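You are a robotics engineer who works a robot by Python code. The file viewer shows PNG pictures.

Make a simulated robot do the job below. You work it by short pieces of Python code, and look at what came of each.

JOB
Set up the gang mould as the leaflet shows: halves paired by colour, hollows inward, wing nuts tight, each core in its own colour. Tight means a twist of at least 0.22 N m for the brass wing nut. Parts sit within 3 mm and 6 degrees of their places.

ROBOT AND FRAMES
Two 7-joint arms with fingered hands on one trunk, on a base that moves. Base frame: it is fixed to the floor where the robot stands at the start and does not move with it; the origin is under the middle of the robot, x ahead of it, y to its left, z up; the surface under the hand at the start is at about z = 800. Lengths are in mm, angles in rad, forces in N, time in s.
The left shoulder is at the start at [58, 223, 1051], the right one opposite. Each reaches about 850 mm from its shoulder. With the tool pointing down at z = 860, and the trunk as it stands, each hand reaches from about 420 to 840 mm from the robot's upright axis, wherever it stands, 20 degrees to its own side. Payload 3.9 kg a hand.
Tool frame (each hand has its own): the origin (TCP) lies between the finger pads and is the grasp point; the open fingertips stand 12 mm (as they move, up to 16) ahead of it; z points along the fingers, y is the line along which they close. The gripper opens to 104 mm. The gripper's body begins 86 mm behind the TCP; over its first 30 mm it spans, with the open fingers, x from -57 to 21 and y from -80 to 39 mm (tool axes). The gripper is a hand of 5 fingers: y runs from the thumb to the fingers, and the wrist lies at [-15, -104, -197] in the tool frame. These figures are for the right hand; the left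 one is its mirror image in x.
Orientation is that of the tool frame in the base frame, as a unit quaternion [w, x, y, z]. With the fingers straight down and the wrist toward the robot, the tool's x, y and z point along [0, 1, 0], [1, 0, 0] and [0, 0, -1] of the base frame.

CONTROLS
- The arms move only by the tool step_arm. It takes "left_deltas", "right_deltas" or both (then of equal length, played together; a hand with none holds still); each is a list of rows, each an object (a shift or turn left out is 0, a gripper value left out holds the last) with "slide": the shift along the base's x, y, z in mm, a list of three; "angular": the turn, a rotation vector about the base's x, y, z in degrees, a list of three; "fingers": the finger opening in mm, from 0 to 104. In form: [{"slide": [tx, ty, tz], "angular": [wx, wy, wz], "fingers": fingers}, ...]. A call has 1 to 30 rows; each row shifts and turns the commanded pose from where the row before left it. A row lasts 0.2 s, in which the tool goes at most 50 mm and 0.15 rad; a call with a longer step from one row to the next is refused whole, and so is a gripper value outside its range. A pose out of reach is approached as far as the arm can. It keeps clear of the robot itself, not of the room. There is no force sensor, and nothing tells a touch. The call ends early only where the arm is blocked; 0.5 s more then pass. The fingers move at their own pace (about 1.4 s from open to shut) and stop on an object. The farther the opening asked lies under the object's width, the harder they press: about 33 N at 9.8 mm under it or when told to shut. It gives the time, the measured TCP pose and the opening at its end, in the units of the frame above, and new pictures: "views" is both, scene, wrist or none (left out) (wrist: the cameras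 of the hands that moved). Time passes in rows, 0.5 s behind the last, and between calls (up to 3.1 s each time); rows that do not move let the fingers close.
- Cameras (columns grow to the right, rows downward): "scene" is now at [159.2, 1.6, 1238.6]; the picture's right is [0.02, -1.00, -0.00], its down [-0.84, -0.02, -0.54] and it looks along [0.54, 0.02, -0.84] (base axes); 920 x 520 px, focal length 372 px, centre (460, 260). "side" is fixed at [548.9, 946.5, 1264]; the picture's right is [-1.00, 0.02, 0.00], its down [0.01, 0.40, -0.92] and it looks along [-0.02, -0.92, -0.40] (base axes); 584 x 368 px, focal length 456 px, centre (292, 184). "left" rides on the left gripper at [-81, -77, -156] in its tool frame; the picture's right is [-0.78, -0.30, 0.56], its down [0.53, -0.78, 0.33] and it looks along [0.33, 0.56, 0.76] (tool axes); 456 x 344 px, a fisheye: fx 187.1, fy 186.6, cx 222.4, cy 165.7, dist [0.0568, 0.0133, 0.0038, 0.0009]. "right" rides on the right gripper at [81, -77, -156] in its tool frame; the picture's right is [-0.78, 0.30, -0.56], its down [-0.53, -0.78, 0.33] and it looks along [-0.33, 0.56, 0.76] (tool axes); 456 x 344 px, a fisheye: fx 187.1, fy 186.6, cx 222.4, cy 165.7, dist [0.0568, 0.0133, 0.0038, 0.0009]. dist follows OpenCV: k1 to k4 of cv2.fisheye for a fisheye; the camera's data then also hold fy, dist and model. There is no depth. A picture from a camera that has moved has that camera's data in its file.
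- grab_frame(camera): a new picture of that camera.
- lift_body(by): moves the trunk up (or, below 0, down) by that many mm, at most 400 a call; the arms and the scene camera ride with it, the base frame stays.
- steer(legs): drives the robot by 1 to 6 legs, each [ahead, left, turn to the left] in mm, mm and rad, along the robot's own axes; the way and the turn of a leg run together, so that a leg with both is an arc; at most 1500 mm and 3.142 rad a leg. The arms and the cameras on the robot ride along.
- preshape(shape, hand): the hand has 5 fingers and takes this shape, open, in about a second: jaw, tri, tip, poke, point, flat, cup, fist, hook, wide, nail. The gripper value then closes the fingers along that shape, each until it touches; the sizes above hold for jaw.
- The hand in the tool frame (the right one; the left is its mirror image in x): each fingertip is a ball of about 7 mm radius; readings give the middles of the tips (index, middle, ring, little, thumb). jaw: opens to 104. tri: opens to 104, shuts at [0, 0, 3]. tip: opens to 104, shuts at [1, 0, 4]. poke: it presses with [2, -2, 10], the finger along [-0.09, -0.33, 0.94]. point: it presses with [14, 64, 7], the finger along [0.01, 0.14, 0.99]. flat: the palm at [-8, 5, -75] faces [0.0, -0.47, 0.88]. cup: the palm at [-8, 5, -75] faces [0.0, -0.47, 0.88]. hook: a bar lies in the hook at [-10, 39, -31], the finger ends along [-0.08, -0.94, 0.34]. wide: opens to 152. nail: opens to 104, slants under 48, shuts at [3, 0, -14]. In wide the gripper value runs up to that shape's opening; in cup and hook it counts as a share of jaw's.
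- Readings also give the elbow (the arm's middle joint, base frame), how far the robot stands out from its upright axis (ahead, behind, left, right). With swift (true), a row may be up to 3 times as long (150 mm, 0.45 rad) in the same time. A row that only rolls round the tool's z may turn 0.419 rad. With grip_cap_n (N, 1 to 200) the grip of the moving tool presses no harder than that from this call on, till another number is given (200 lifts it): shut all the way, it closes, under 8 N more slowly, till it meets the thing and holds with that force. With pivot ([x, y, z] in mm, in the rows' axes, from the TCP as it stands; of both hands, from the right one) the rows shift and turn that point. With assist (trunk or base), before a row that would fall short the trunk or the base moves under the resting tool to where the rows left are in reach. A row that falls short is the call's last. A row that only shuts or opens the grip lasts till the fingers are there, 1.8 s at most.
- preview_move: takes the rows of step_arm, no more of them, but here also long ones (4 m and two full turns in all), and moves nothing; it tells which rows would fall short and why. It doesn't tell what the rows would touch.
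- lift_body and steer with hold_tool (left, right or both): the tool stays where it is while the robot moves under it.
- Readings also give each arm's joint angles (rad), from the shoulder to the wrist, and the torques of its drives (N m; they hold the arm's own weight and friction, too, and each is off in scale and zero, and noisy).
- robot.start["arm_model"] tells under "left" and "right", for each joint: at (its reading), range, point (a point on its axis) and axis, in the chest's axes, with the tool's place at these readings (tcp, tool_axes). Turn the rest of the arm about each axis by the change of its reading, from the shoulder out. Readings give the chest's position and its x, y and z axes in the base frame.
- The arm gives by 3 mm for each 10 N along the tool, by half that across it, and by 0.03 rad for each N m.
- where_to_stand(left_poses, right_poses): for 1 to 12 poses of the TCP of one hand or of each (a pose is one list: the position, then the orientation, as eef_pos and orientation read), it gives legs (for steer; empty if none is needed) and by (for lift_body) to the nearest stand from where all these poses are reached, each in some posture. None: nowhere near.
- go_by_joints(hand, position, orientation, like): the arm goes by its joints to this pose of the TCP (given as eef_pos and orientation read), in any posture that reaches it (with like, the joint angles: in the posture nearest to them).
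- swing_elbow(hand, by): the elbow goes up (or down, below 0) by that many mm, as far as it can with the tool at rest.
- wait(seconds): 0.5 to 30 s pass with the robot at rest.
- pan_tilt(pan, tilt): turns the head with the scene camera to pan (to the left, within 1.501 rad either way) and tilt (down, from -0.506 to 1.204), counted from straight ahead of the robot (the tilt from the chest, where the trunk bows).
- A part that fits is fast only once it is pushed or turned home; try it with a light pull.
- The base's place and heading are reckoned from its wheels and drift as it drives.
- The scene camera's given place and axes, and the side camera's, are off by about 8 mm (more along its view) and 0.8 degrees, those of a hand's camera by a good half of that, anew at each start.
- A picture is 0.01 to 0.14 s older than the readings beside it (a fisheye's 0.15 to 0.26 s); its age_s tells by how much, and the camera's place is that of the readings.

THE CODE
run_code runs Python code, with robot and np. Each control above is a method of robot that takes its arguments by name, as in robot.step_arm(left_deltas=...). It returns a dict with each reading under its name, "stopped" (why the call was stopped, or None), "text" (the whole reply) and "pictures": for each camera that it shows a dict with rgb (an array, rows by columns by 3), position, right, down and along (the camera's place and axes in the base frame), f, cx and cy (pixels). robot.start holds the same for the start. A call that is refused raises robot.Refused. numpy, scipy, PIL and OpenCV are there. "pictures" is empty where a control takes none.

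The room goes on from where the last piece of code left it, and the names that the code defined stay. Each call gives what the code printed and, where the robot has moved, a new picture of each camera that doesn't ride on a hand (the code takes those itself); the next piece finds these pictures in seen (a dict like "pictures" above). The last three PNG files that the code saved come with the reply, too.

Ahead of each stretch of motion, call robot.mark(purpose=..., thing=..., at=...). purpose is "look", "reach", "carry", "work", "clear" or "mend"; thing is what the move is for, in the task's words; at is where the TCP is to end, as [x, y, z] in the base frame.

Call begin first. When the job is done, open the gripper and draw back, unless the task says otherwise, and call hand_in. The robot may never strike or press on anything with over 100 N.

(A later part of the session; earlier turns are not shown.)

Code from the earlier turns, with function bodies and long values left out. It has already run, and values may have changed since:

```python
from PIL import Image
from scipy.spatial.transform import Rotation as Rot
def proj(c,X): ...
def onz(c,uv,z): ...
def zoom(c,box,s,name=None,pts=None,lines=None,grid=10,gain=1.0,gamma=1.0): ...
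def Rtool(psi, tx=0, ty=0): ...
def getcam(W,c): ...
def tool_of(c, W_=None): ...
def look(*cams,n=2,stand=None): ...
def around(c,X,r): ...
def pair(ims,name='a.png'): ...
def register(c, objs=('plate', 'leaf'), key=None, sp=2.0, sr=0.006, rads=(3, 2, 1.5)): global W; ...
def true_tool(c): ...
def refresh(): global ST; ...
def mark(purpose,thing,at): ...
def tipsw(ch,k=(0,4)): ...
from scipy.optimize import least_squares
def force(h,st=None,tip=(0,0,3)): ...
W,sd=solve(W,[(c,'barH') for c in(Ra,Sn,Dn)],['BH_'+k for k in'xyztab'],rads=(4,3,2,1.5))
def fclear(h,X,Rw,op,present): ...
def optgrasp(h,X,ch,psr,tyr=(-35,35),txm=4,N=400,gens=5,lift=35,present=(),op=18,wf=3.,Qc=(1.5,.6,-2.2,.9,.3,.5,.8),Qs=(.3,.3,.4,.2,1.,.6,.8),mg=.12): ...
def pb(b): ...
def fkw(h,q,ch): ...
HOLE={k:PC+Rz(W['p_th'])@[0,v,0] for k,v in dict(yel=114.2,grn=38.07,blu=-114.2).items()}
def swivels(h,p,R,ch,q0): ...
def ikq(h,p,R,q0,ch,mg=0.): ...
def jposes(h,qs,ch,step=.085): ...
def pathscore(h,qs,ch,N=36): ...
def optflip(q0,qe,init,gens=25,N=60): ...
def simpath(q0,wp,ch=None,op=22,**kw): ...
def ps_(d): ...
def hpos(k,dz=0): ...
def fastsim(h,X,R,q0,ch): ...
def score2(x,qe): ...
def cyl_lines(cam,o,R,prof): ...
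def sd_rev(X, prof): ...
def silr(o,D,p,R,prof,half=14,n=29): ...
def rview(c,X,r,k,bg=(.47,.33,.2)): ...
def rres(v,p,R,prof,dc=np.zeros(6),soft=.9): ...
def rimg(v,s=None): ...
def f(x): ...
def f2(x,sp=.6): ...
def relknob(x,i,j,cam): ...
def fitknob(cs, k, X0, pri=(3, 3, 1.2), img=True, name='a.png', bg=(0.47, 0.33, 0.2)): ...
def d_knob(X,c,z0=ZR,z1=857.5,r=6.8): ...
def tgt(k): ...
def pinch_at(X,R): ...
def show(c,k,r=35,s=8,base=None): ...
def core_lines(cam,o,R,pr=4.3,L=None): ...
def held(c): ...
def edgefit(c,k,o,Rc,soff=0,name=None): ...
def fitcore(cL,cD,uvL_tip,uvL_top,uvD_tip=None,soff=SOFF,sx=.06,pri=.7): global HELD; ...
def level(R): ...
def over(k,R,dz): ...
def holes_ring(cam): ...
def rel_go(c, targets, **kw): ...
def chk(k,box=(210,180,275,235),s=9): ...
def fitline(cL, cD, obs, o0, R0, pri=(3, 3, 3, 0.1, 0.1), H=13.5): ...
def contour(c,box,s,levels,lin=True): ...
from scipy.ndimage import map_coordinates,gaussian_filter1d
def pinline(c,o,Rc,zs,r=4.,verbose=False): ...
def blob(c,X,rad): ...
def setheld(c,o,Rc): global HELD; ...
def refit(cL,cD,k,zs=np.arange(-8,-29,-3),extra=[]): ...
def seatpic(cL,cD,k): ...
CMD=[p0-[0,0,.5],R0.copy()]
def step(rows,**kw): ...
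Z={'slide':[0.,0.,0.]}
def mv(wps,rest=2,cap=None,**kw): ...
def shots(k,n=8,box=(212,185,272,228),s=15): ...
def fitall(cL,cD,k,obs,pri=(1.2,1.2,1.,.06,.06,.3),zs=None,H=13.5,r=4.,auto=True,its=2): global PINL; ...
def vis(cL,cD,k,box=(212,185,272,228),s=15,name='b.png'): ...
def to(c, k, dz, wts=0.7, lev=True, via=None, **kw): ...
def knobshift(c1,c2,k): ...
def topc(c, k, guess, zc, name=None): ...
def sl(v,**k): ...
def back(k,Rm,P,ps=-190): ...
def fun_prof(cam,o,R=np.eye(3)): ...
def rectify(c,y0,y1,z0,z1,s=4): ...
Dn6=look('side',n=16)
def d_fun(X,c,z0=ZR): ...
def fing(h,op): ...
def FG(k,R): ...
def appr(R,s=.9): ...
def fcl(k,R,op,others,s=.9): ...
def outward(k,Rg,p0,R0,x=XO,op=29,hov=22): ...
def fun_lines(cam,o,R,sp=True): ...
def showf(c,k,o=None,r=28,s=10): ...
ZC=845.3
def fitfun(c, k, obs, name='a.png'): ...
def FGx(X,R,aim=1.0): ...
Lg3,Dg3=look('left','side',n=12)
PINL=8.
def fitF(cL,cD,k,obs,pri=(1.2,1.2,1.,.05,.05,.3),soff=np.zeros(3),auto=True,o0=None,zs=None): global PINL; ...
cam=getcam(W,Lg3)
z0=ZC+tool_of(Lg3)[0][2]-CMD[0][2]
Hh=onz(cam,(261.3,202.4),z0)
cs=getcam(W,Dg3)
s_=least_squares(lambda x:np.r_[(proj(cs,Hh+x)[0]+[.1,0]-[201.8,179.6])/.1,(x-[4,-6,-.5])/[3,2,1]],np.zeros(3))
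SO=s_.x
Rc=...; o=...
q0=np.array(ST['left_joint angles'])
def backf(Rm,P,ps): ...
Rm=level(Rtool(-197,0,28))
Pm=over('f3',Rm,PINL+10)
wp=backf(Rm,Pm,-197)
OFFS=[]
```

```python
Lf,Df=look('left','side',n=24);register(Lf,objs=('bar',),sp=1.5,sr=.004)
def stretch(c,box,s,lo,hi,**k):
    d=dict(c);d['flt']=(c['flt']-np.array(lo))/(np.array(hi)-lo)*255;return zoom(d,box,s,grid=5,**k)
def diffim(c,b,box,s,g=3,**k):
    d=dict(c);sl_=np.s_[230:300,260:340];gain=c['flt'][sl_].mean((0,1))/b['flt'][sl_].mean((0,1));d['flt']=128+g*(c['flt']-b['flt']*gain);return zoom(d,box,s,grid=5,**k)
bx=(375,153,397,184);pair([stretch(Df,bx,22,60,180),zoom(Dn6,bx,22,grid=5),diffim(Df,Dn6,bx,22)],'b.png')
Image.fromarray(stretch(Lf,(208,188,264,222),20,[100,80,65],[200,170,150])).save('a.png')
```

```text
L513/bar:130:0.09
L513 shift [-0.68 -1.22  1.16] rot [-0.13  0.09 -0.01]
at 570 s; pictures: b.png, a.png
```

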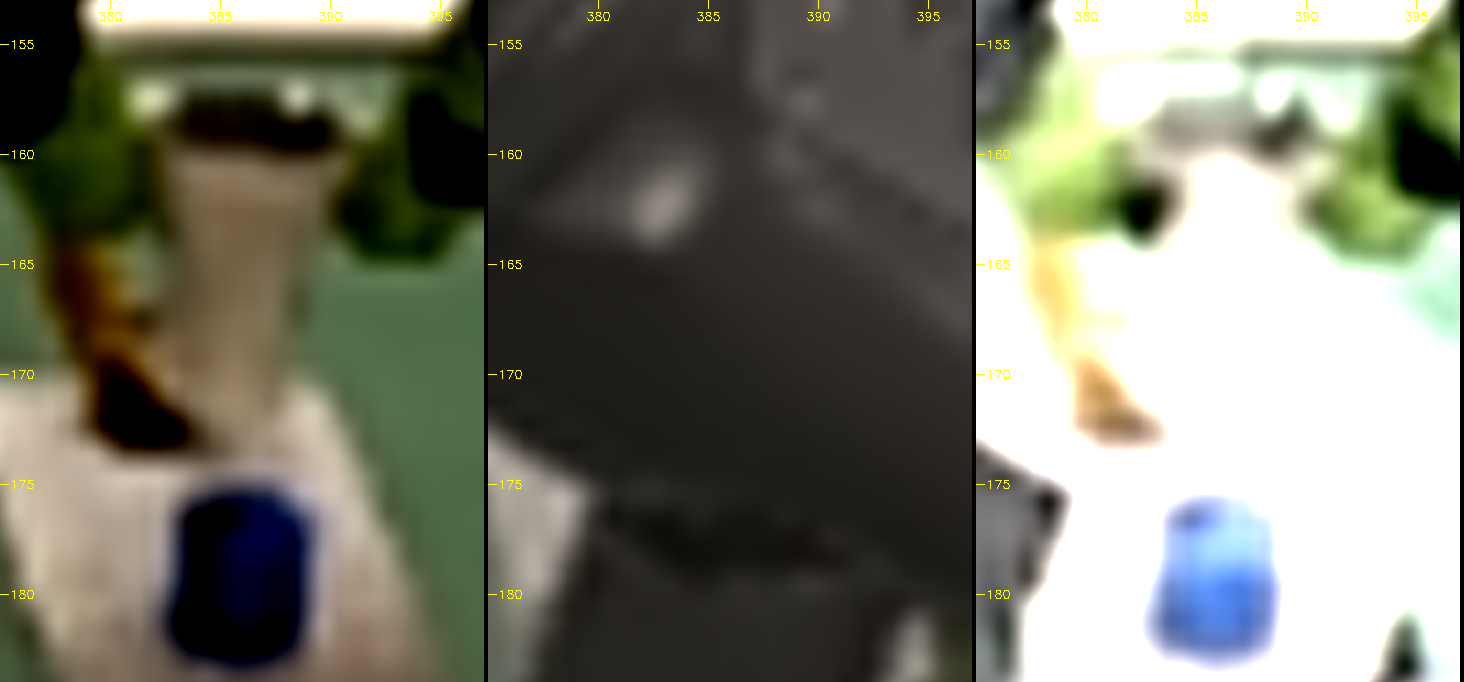

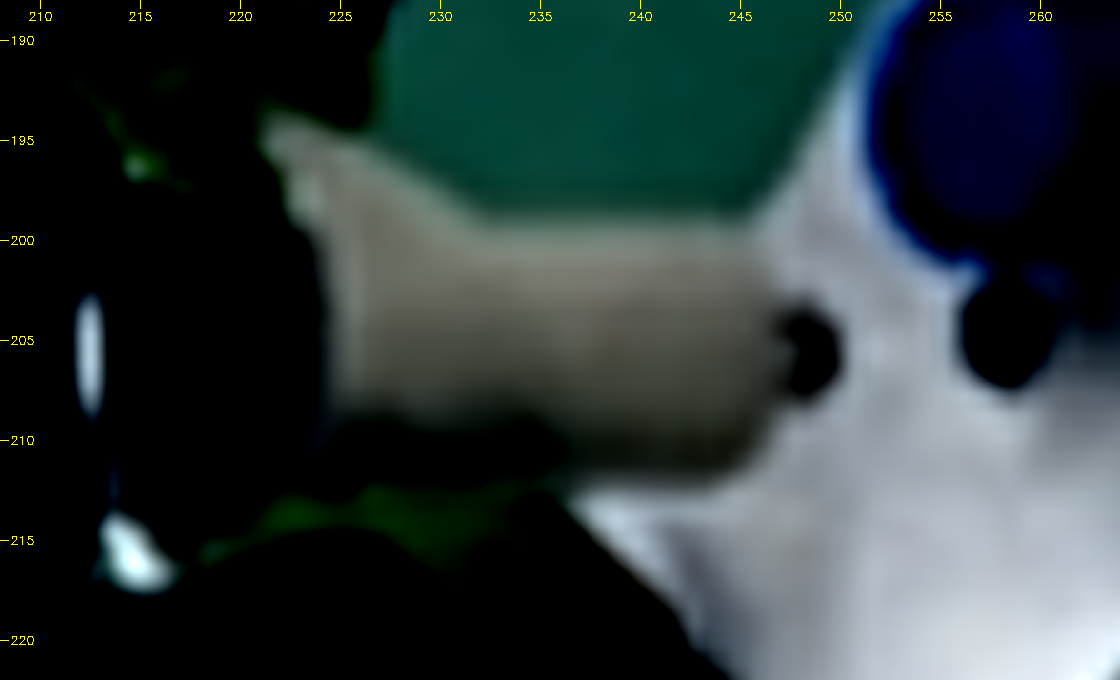

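```python
BG=Dg3;FP=[(0,6.9),(17,6.9),(31,12.3)]
o,Rc=fitF(Lf,Df,'f3',[('L','rim',(218.4,205.3),.4),('L','line',(236,205.55),.25),('L','line',(243,205.5),.25),('L','line',(248.6,205.6),.25),('L','end0',(247.2,205.5),.4),('L','end',(250.1,205.6),.3),('D','line',(385.65,167),.25),('D','line',(385.2,171),.25),('D','rim',(386.3,158.6),.4),('D','end',(385,174.2),.5)],pri=(1.5,1.5,1.5,.05,.05,1),auto=False)
cs=getcam(W,Df);bx=(375,153,397,184);pair([diffim(Df,BG,bx,22,2),diffim(Df,BG,bx,22,2,lines=fun_lines(cs,o,Rc)),stretch(Df,bx,22,60,180,lines=fun_lines(cs,o,Rc))],'b.png')
zoom(Lf,(208,188,264,222),20,'a.png',lines=fun_lines(getcam(W,Lf),o,Rc)+holes_ring(getcam(W,Lf)));print((tipsw(Lf)-o)@Rc)
```

```text
n 10  res [-0.4  0.3  0.1  0.3 -0.1  0.5  0.2 -0.4 -0.6  0.6  0.1  0.4] dx [1.25 0.86 1.63] [-2.35 -0.39] sd [0.51 0.58 0.5 ] [1.2  1.13] L 7.4
base [-0.19 -0.97 20.12] axis [-0.    0.03  1.  ] tip [-0.18 -1.22 12.68]
[[ -9.12 -13.81  21.36]
 [ 10.59  11.84  21.22]]
at 570 s; pictures: b.png, a.png
```

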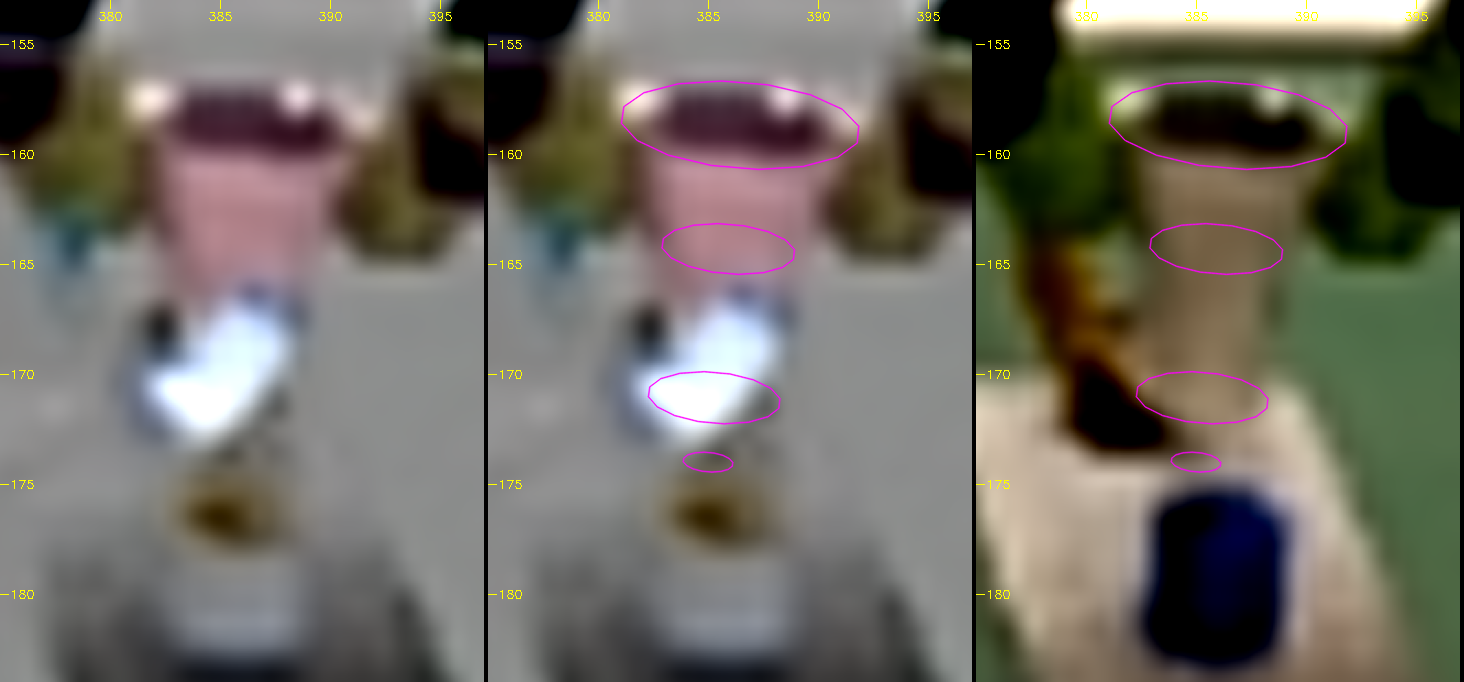

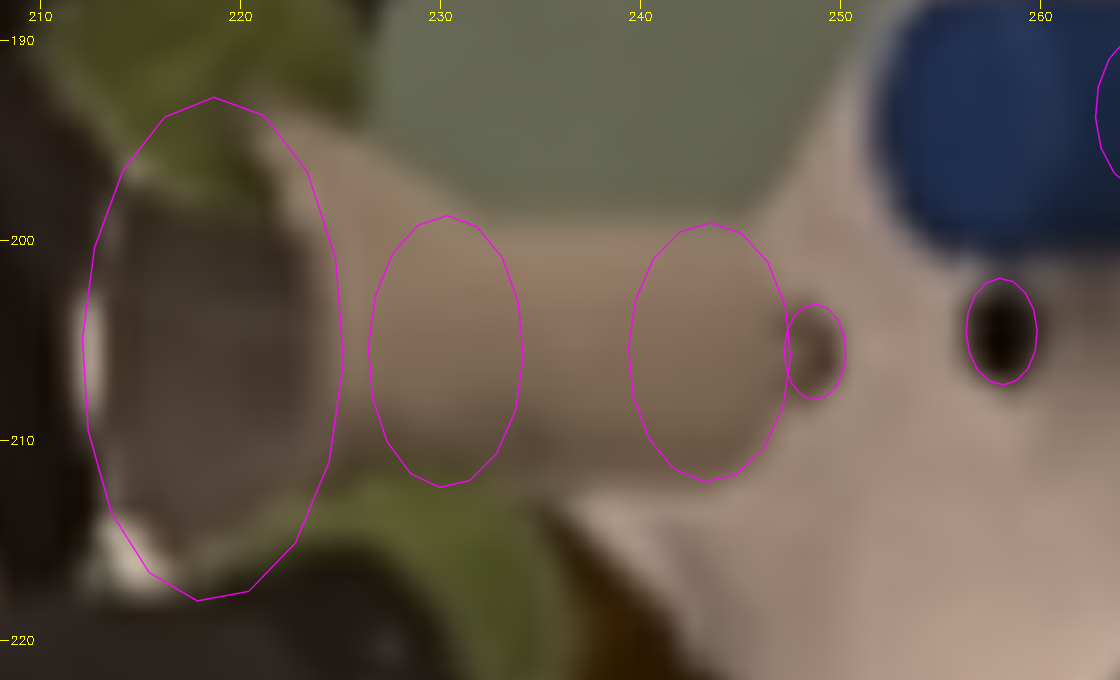

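```python
PINL=7.6
mark('work','funnel',over('f3',CMD[1],0))
to(Lf,'f3',PINL+1.3,v=7,w=.04,acc=6,vend=2.5,rest=2)
def shotf(k,n=16):
    cL,cD=look('left','side',n=n);register(cL,objs=('bar',),sp=1.5,sr=.004)
    o,Rc=held(cL);print('model base-hole',o-HOLE[k],'tip',o-Rc[:,2]*PINL-HOLE[k],'axis',Rc[:,2],'w',ST['left_width'],'F',force('left'),'true-cmd',true_tool(cL)[0]-CMD[0])
    u=proj(getcam(W,cD),HOLE[k])[0].round();bx=(u[0]-11,u[1]-25,u[0]+11,u[1]+5);box=(208,188,260,222)
    pair([zoom(cL,box,18,gamma=.9,grid=5),stretch(cD,bx,20,40,190)])
    pair([zoom(cL,box,18,gamma=.9,grid=5,lines=fun_lines(getcam(W,cL),o,Rc)+holes_ring(getcam(W,cL))),stretch(cD,bx,20,40,190,lines=fun_lines(getcam(W,cD),o,Rc)+holes_ring(getcam(W,cD)))],'b.png');return cL,cD
Lf2,Df2=shotf('f3')
```

```text
move [  0.2    0.14 -11.2 ] [1.93 0.02 0.  ]
at [313.14 -37.25 891.33] read-cmd [ 0.63 -1.21 -2.37] [ 0.53  0.22 -0.17] w 17.5 F [ 1.5 -0.1 -0.6] q [0.99, 1.415, -1.728, 2.169, -1.138, 0.911, 0.82] t 570.9
L515/bar:112:0.09
L515 shift [-0.85  0.12  1.02] rot [-0.07  0.08 -0.07]
model base-hole [ 0.96 -0.02  7.45] tip [ 0.97 -0.02 -0.15] axis [-0. -0.  1.] w 17.5 F [ 1.51 -0.14 -0.58] true-cmd [-0.49 -1.06 -1.06]
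at 571 s; pictures: scene, side, a.png, b.png
```

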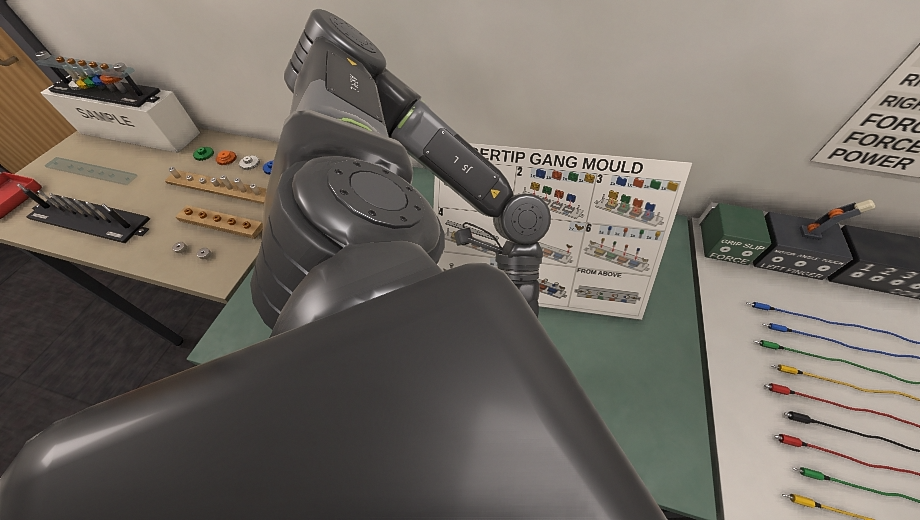

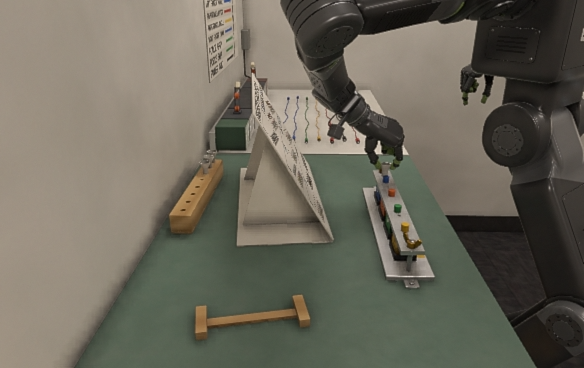

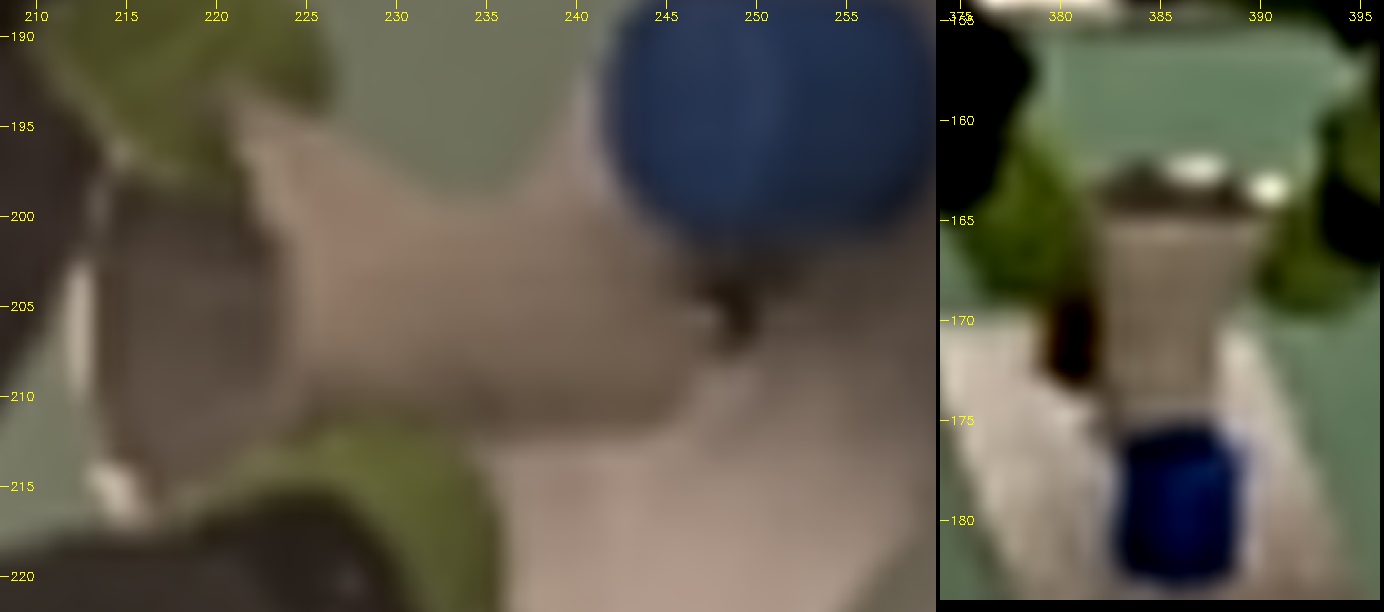

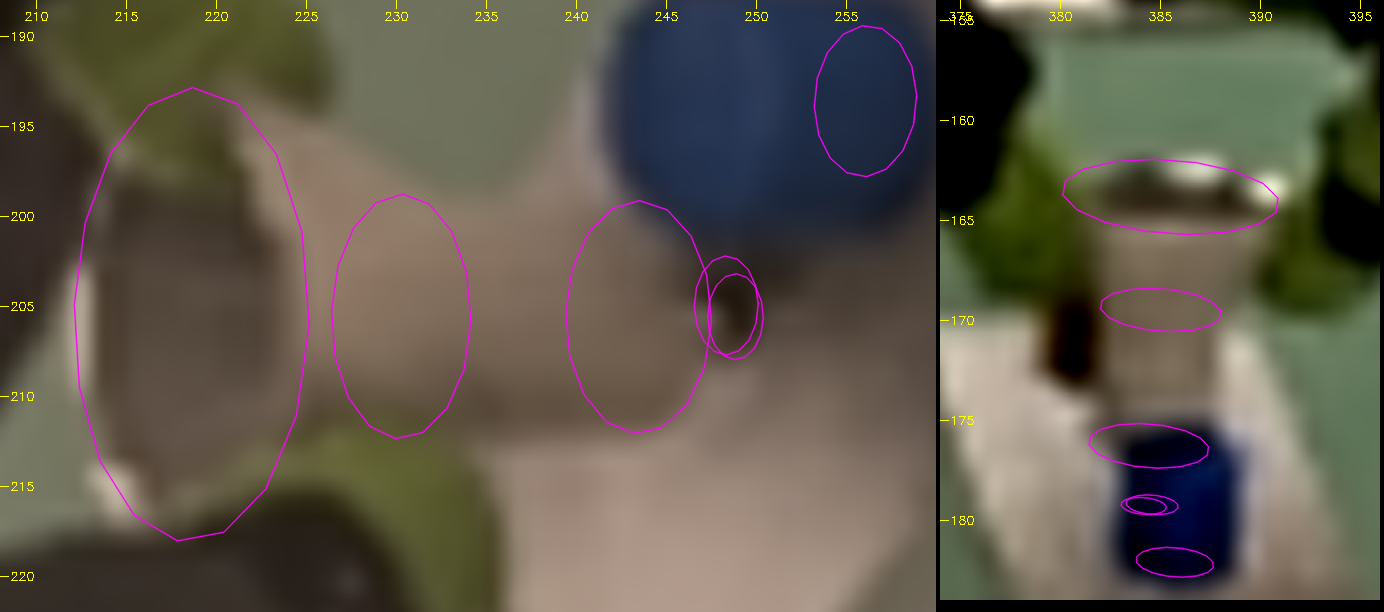

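```python
def roishift(c1,c2,box=(211,197,236,213)):
    # shift of the held funnel in the hand picture
    x0,y0,x1,y1=box;A=c1['flt'].mean(-1);B=c2['flt'].mean(-1);ys,xs=np.mgrid[y0:y1,x0:x1]
    def f(x):
        b=map_coordinates(B,[ys+x[1],xs+x[0]],order=3).ravel();a=A[ys,xs].ravel();M=np.c_[b,np.ones_like(b)];return M@np.linalg.lstsq(M,a,rcond=None)[0]-a
    return least_squares(f,[.01,.01]).x
print(roishift(Lf,Lf2))
step([sl((-.8,0,0)),sl((0,0,-1.5)),sl((0,0,-1.7)),Z,Z])
Lf3,Df3=shotf('f3');print(roishift(Lf2,Lf3))
```

```text
[-0.16  0.05]
L517/bar:111:0.11
L517 shift [-0.59 -1.18 -0.44] rot [-0.1   0.01  0.03]
model base-hole [-0.39 -1.1   4.66] tip [-0.38 -1.1  -2.94] axis [-0.  0.  1.] w 17.5 F [2.19 0.28 0.81] true-cmd [-1.03 -2.12 -0.65]
[-0.04 -0.34]
at 572 s; pictures: scene, side, a.png, b.png
```

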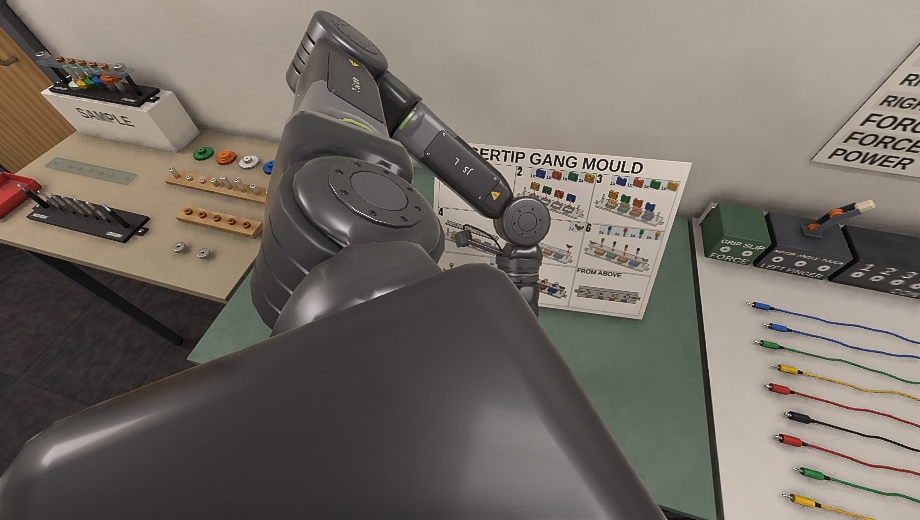

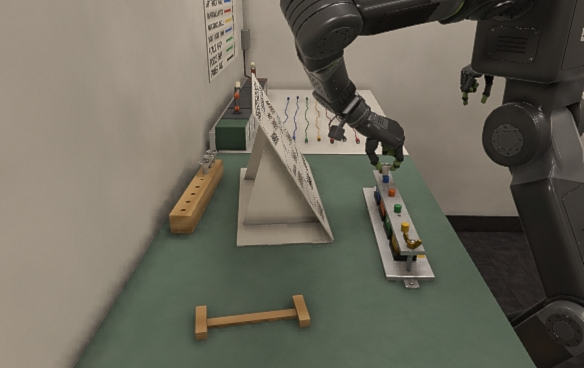

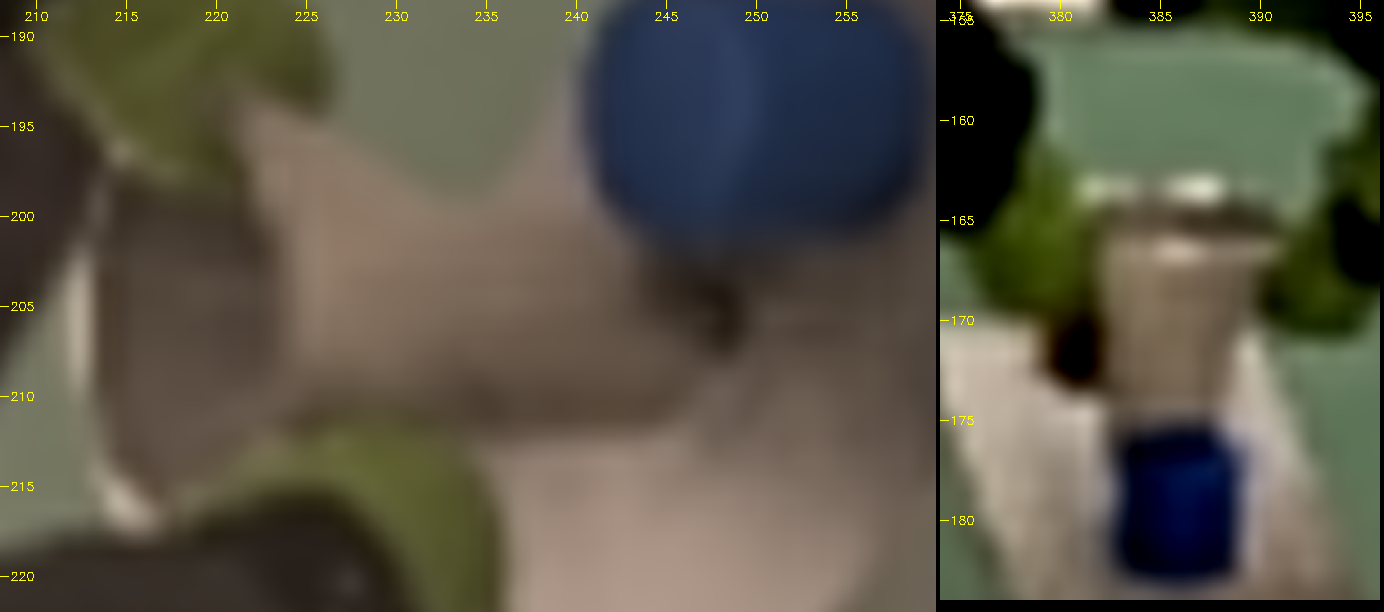

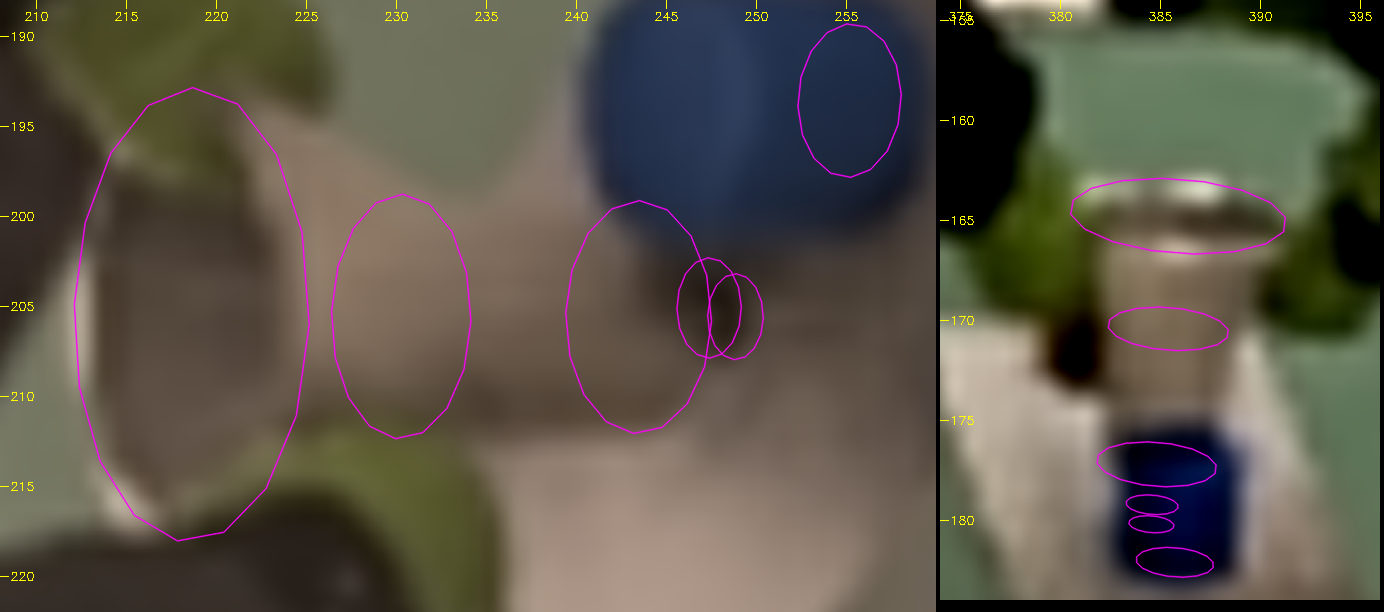

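```python
step([sl((.2,.7,-1.2)),sl((0,0,-1.7)),sl((0,0,-1.5)),Z,Z])
Lf4,Df4=shotf('f3',8);rs=roishift(Lf3,Lf4);print(rs)
assert abs(rs[0])<1.0
mark('clear','funnel',CMD[0])
step([{'fingers':34.},Z])
Lf5,Df5=look('left','side',n=12);register(Lf5,objs=('bar',),sp=1.5,sr=.004)
def seatf(cL,cD,k):
    bx=around(cL,HOLE[k]+[0,0,15],28);pair([zoom(cL,bx,10,gamma=.8),zoom(cL,bx,10,gamma=.8,lines=fun_lines(getcam(W,cL),HOLE[k],np.eye(3),False))])
    bx=around(cD,HOLE[k]+[0,0,15],16);pair([stretch(cD,bx,16,40,190),stretch(cD,bx,16,40,190,lines=fun_lines(getcam(W,cD),HOLE[k],np.eye(3),False))],'b.png')
seatf(Lf5,Df5,'f3');print(ST['left_width'],force('left'))
```

```text
L519/bar:109:0.12
L519 shift [-1.17 -1.09 -0.61] rot [-0.12  0.02 -0.03]
model base-hole [ 0.28 -0.5  -1.09] tip [ 0.28 -0.5  -8.69] axis [-0.  0.  1.] w 13.3 F [ 1.22 -0.02 -0.11] true-cmd [-0.56 -2.21 -2.  ]
[ 2.68 -5.6 ]
Traceback (most recent call last):
  File "code264", line 4, in <module>
    assert abs(rs[0])<1.0
           ^^^^^^^^^^^^^^
AssertionError
at 574 s; pictures: scene, side, a.png, b.png
```

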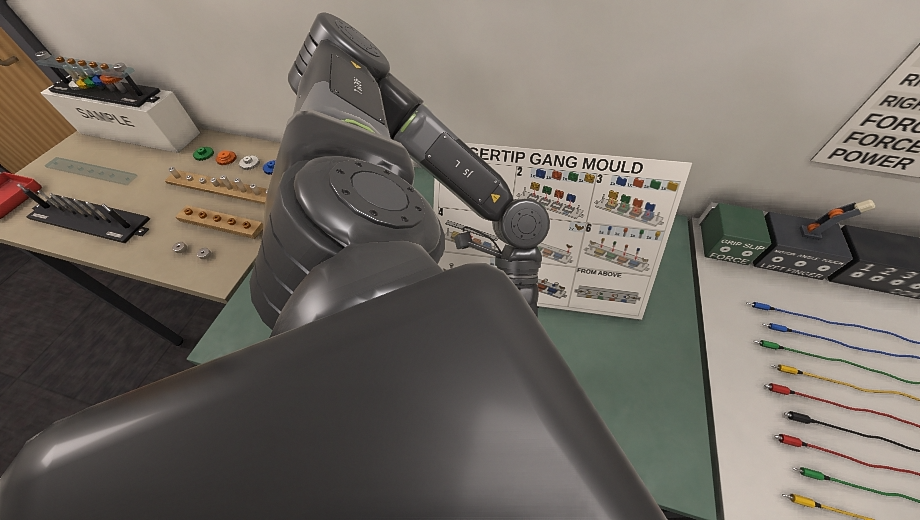

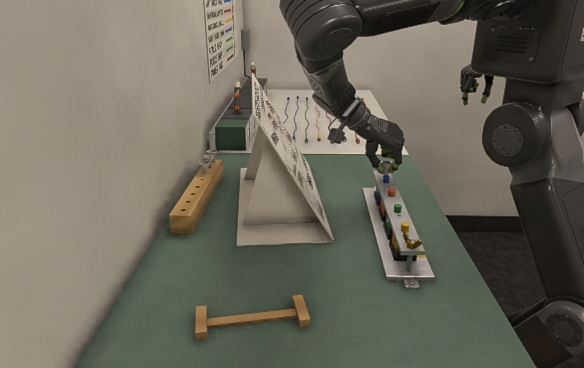

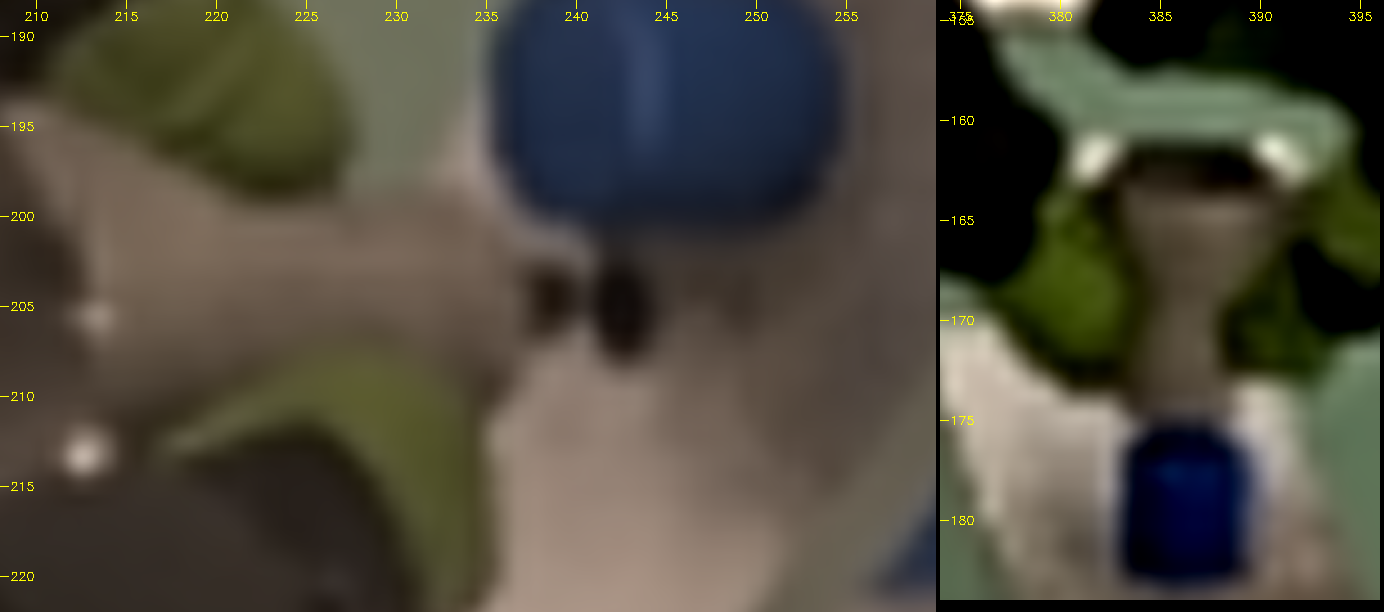

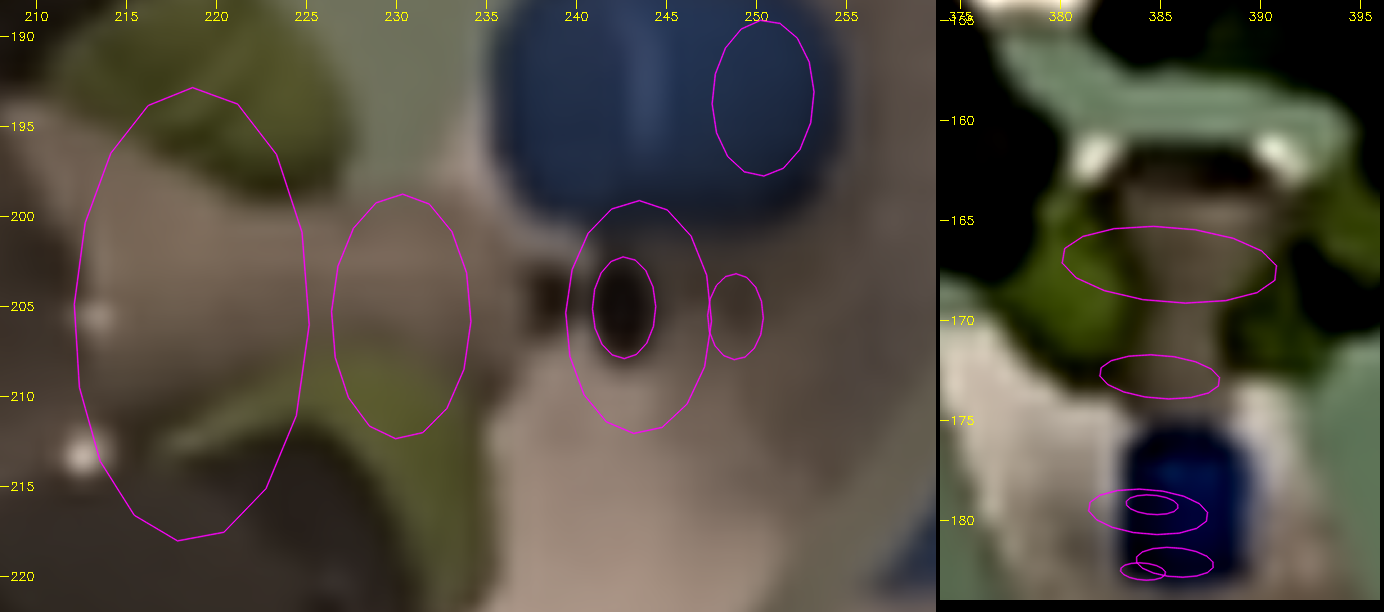

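```python
Lf4,Df4=look('left','side',n=24);register(Lf4,objs=('bar',),sp=1.5,sr=.004)
print(ST['left_fingertips'][0],ST['left_fingertips'][4],tipsw(Lf4)-HOLE['f3'])
zoom(Lf4,(194,186,252,224),20,'a.png',gamma=.7,grid=5)
bx=(375,156,397,184);pair([stretch(Df4,bx,24,30,170),diffim(Df4,BG,bx,24,2)],'b.png')
```

```text
L521/bar:109:0.12
L521 shift [-1.17 -1.09 -0.61] rot [-0.12  0.02 -0.03]
[-1.4, 11.3, 2.5] [-0.6, -10.8, 2.0] [[-11.18   3.33  21.18]
 [  9.81  -3.64  20.73]]
at 574 s; pictures: a.png, b.png
```

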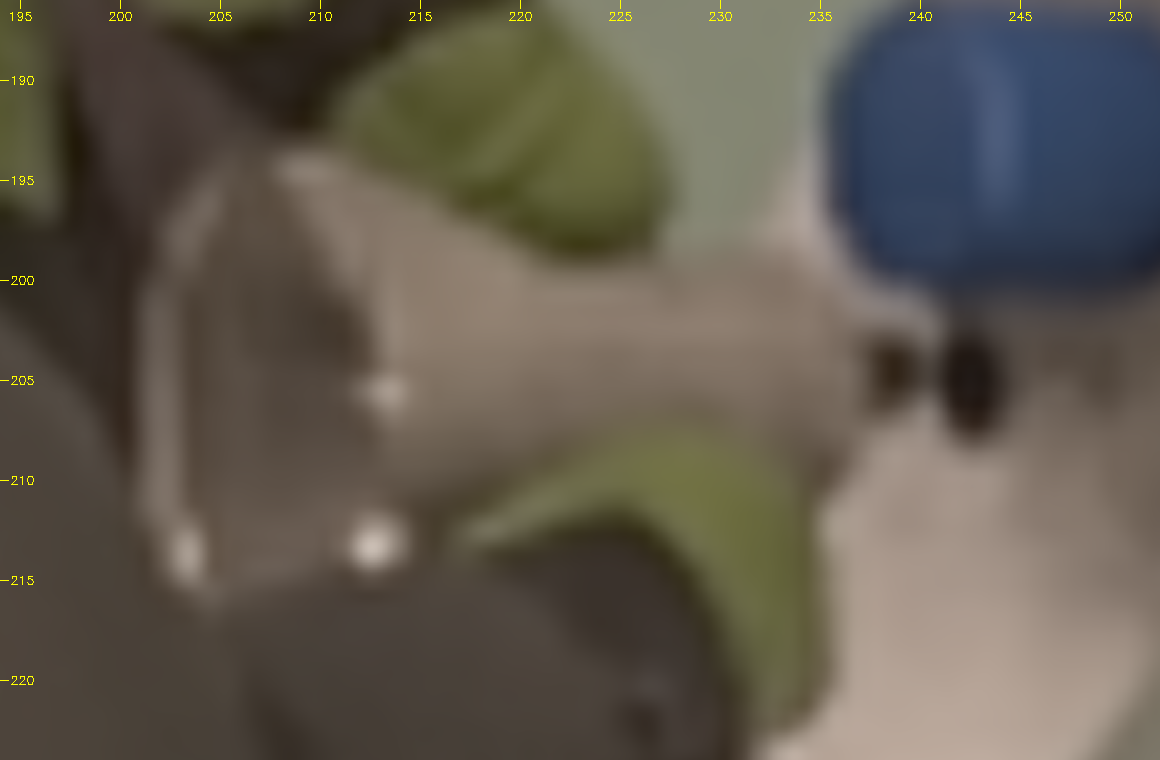

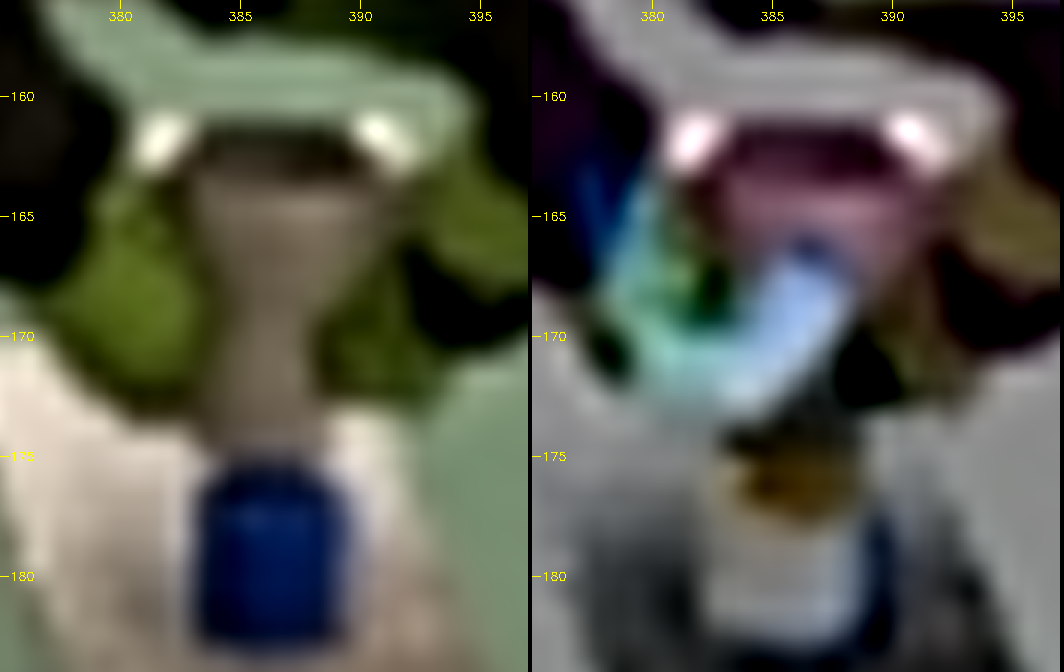

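```python
o,Rc=held(Lf4);setheld(Lf4,o+[0,0,13],Rc)
o,Rc=fitF(Lf4,Df4,'f3',[('L','rim',(207.5,205.7),.4),('L','line',(231,205.2),.4),('L','line',(238.8,204.7),.2),('L','end0',(237.3,205),.4),('L','end',(240.4,204.7),.3),('D','line',(385.8,174),.25),('D','rim',(386.5,162.3),.4)],pri=(2,2,2,.06,.06,.3),auto=False)
print((tipsw(Lf4)-o)@Rc)
cs=getcam(W,Df4);pair([zoom(Lf4,(194,186,262,224),14,gamma=.7,lines=fun_lines(getcam(W,Lf4),o,Rc)+holes_ring(getcam(W,Lf4))+cyl_lines(getcam(W,Lf4),HOLE['blu'],np.eye(3),[(0,7),(13.5,7)])),stretch(Df4,bx,19,30,170,lines=fun_lines(cs,o,Rc)+cyl_lines(cs,HOLE['blu'],np.eye(3),[(0,7),(13.5,7)]))])
```

```text
n 7  res [-0.5 -0.3 -0.5  0.2  0.1  0.   0.2 -0.9  0.4 -0.6 -0.6 -0.9] dx [-1.13 -1.23 -1.75] [-0.09  2.78] sd [0.64 0.72 0.56] [1.09 1.01] L 7.6
base [-2.01 -1.77 10.19] axis [0.05 0.   1.  ] tip [-2.38 -1.79  2.61]
[[-7.97 -7.49 10.54]
 [ 5.5  10.05 11.09]]
at 574 s; pictures: a.png
```

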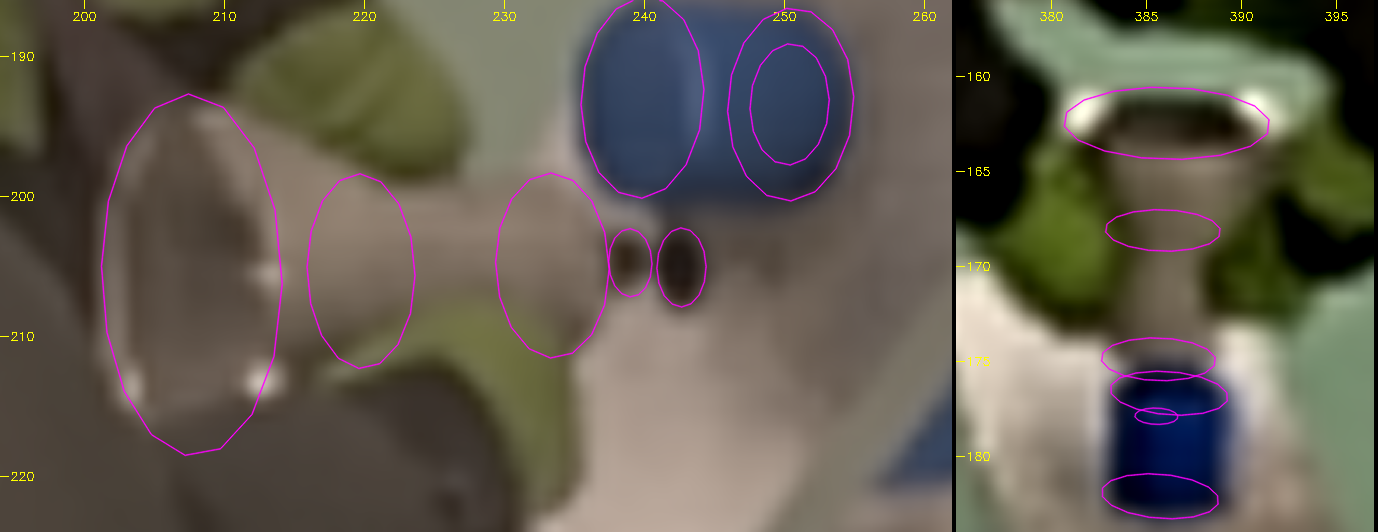

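```python
mark('mend','funnel',over('f3',CMD[1],0));OFFS=OFFS[-1:]+[np.array([-.8,-1.6,-.9])]
to(Lf4,'f3',PINL+1.2,wts=.55,v=4,w=.03,acc=4,vend=2,rest=2)
def shotf(k,n=16,box=(198,188,250,222)):
    cL,cD=look('left','side',n=n);register(cL,objs=('bar',),sp=1.5,sr=.004)
    o,Rc=held(cL);print('model base-hole',o-HOLE[k],'tip',o-Rc[:,2]*PINL-HOLE[k],'axis',Rc[:,2],'w',ST['left_width'],'F',force('left'),'true-cmd',true_tool(cL)[0]-CMD[0])
    u=proj(getcam(W,cD),HOLE[k])[0].round();bx=(u[0]-11,u[1]-25,u[0]+11,u[1]+5)
    pair([zoom(cL,box,18,gamma=.75,grid=5),stretch(cD,bx,20,30,180)])
    pair([zoom(cL,box,18,gamma=.75,grid=5,lines=fun_lines(getcam(W,cL),o,Rc)+holes_ring(getcam(W,cL))),stretch(cD,bx,20,30,180,lines=fun_lines(getcam(W,cD),o,Rc)+holes_ring(getcam(W,cD)))],'b.png');return cL,cD
Lf5,Df5=shotf('f3');print(roishift(Lf4,Lf5,(200,197,232,213)))
```

```text
move [ 1.63  1.34 -2.11] [ 0.13 -2.78  0.  ]
at [313.69 -34.12 882.51] read-cmd [ 0.16 -0.13 -1.48] [ 0.4   0.59 -0.15] w 13.6 F [1.8 0.2 1.1] q [0.977, 1.41, -1.738, 2.183, -1.213, 0.878, 0.86] t 574.6
L523/bar:105:0.10
L523 shift [-1.31 -1.37  0.08] rot [-0.13  0.06  0.01]
model base-hole [-0.5   0.02  8.98] tip [-0.54  0.01  1.39] axis [0.01 0.   1.  ] w 13.6 F [1.8  0.24 1.07] true-cmd [-1.24 -1.76 -1.03]
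[-0.8  -0.22]
at 575 s; pictures: scene, side, a.png, b.png
```

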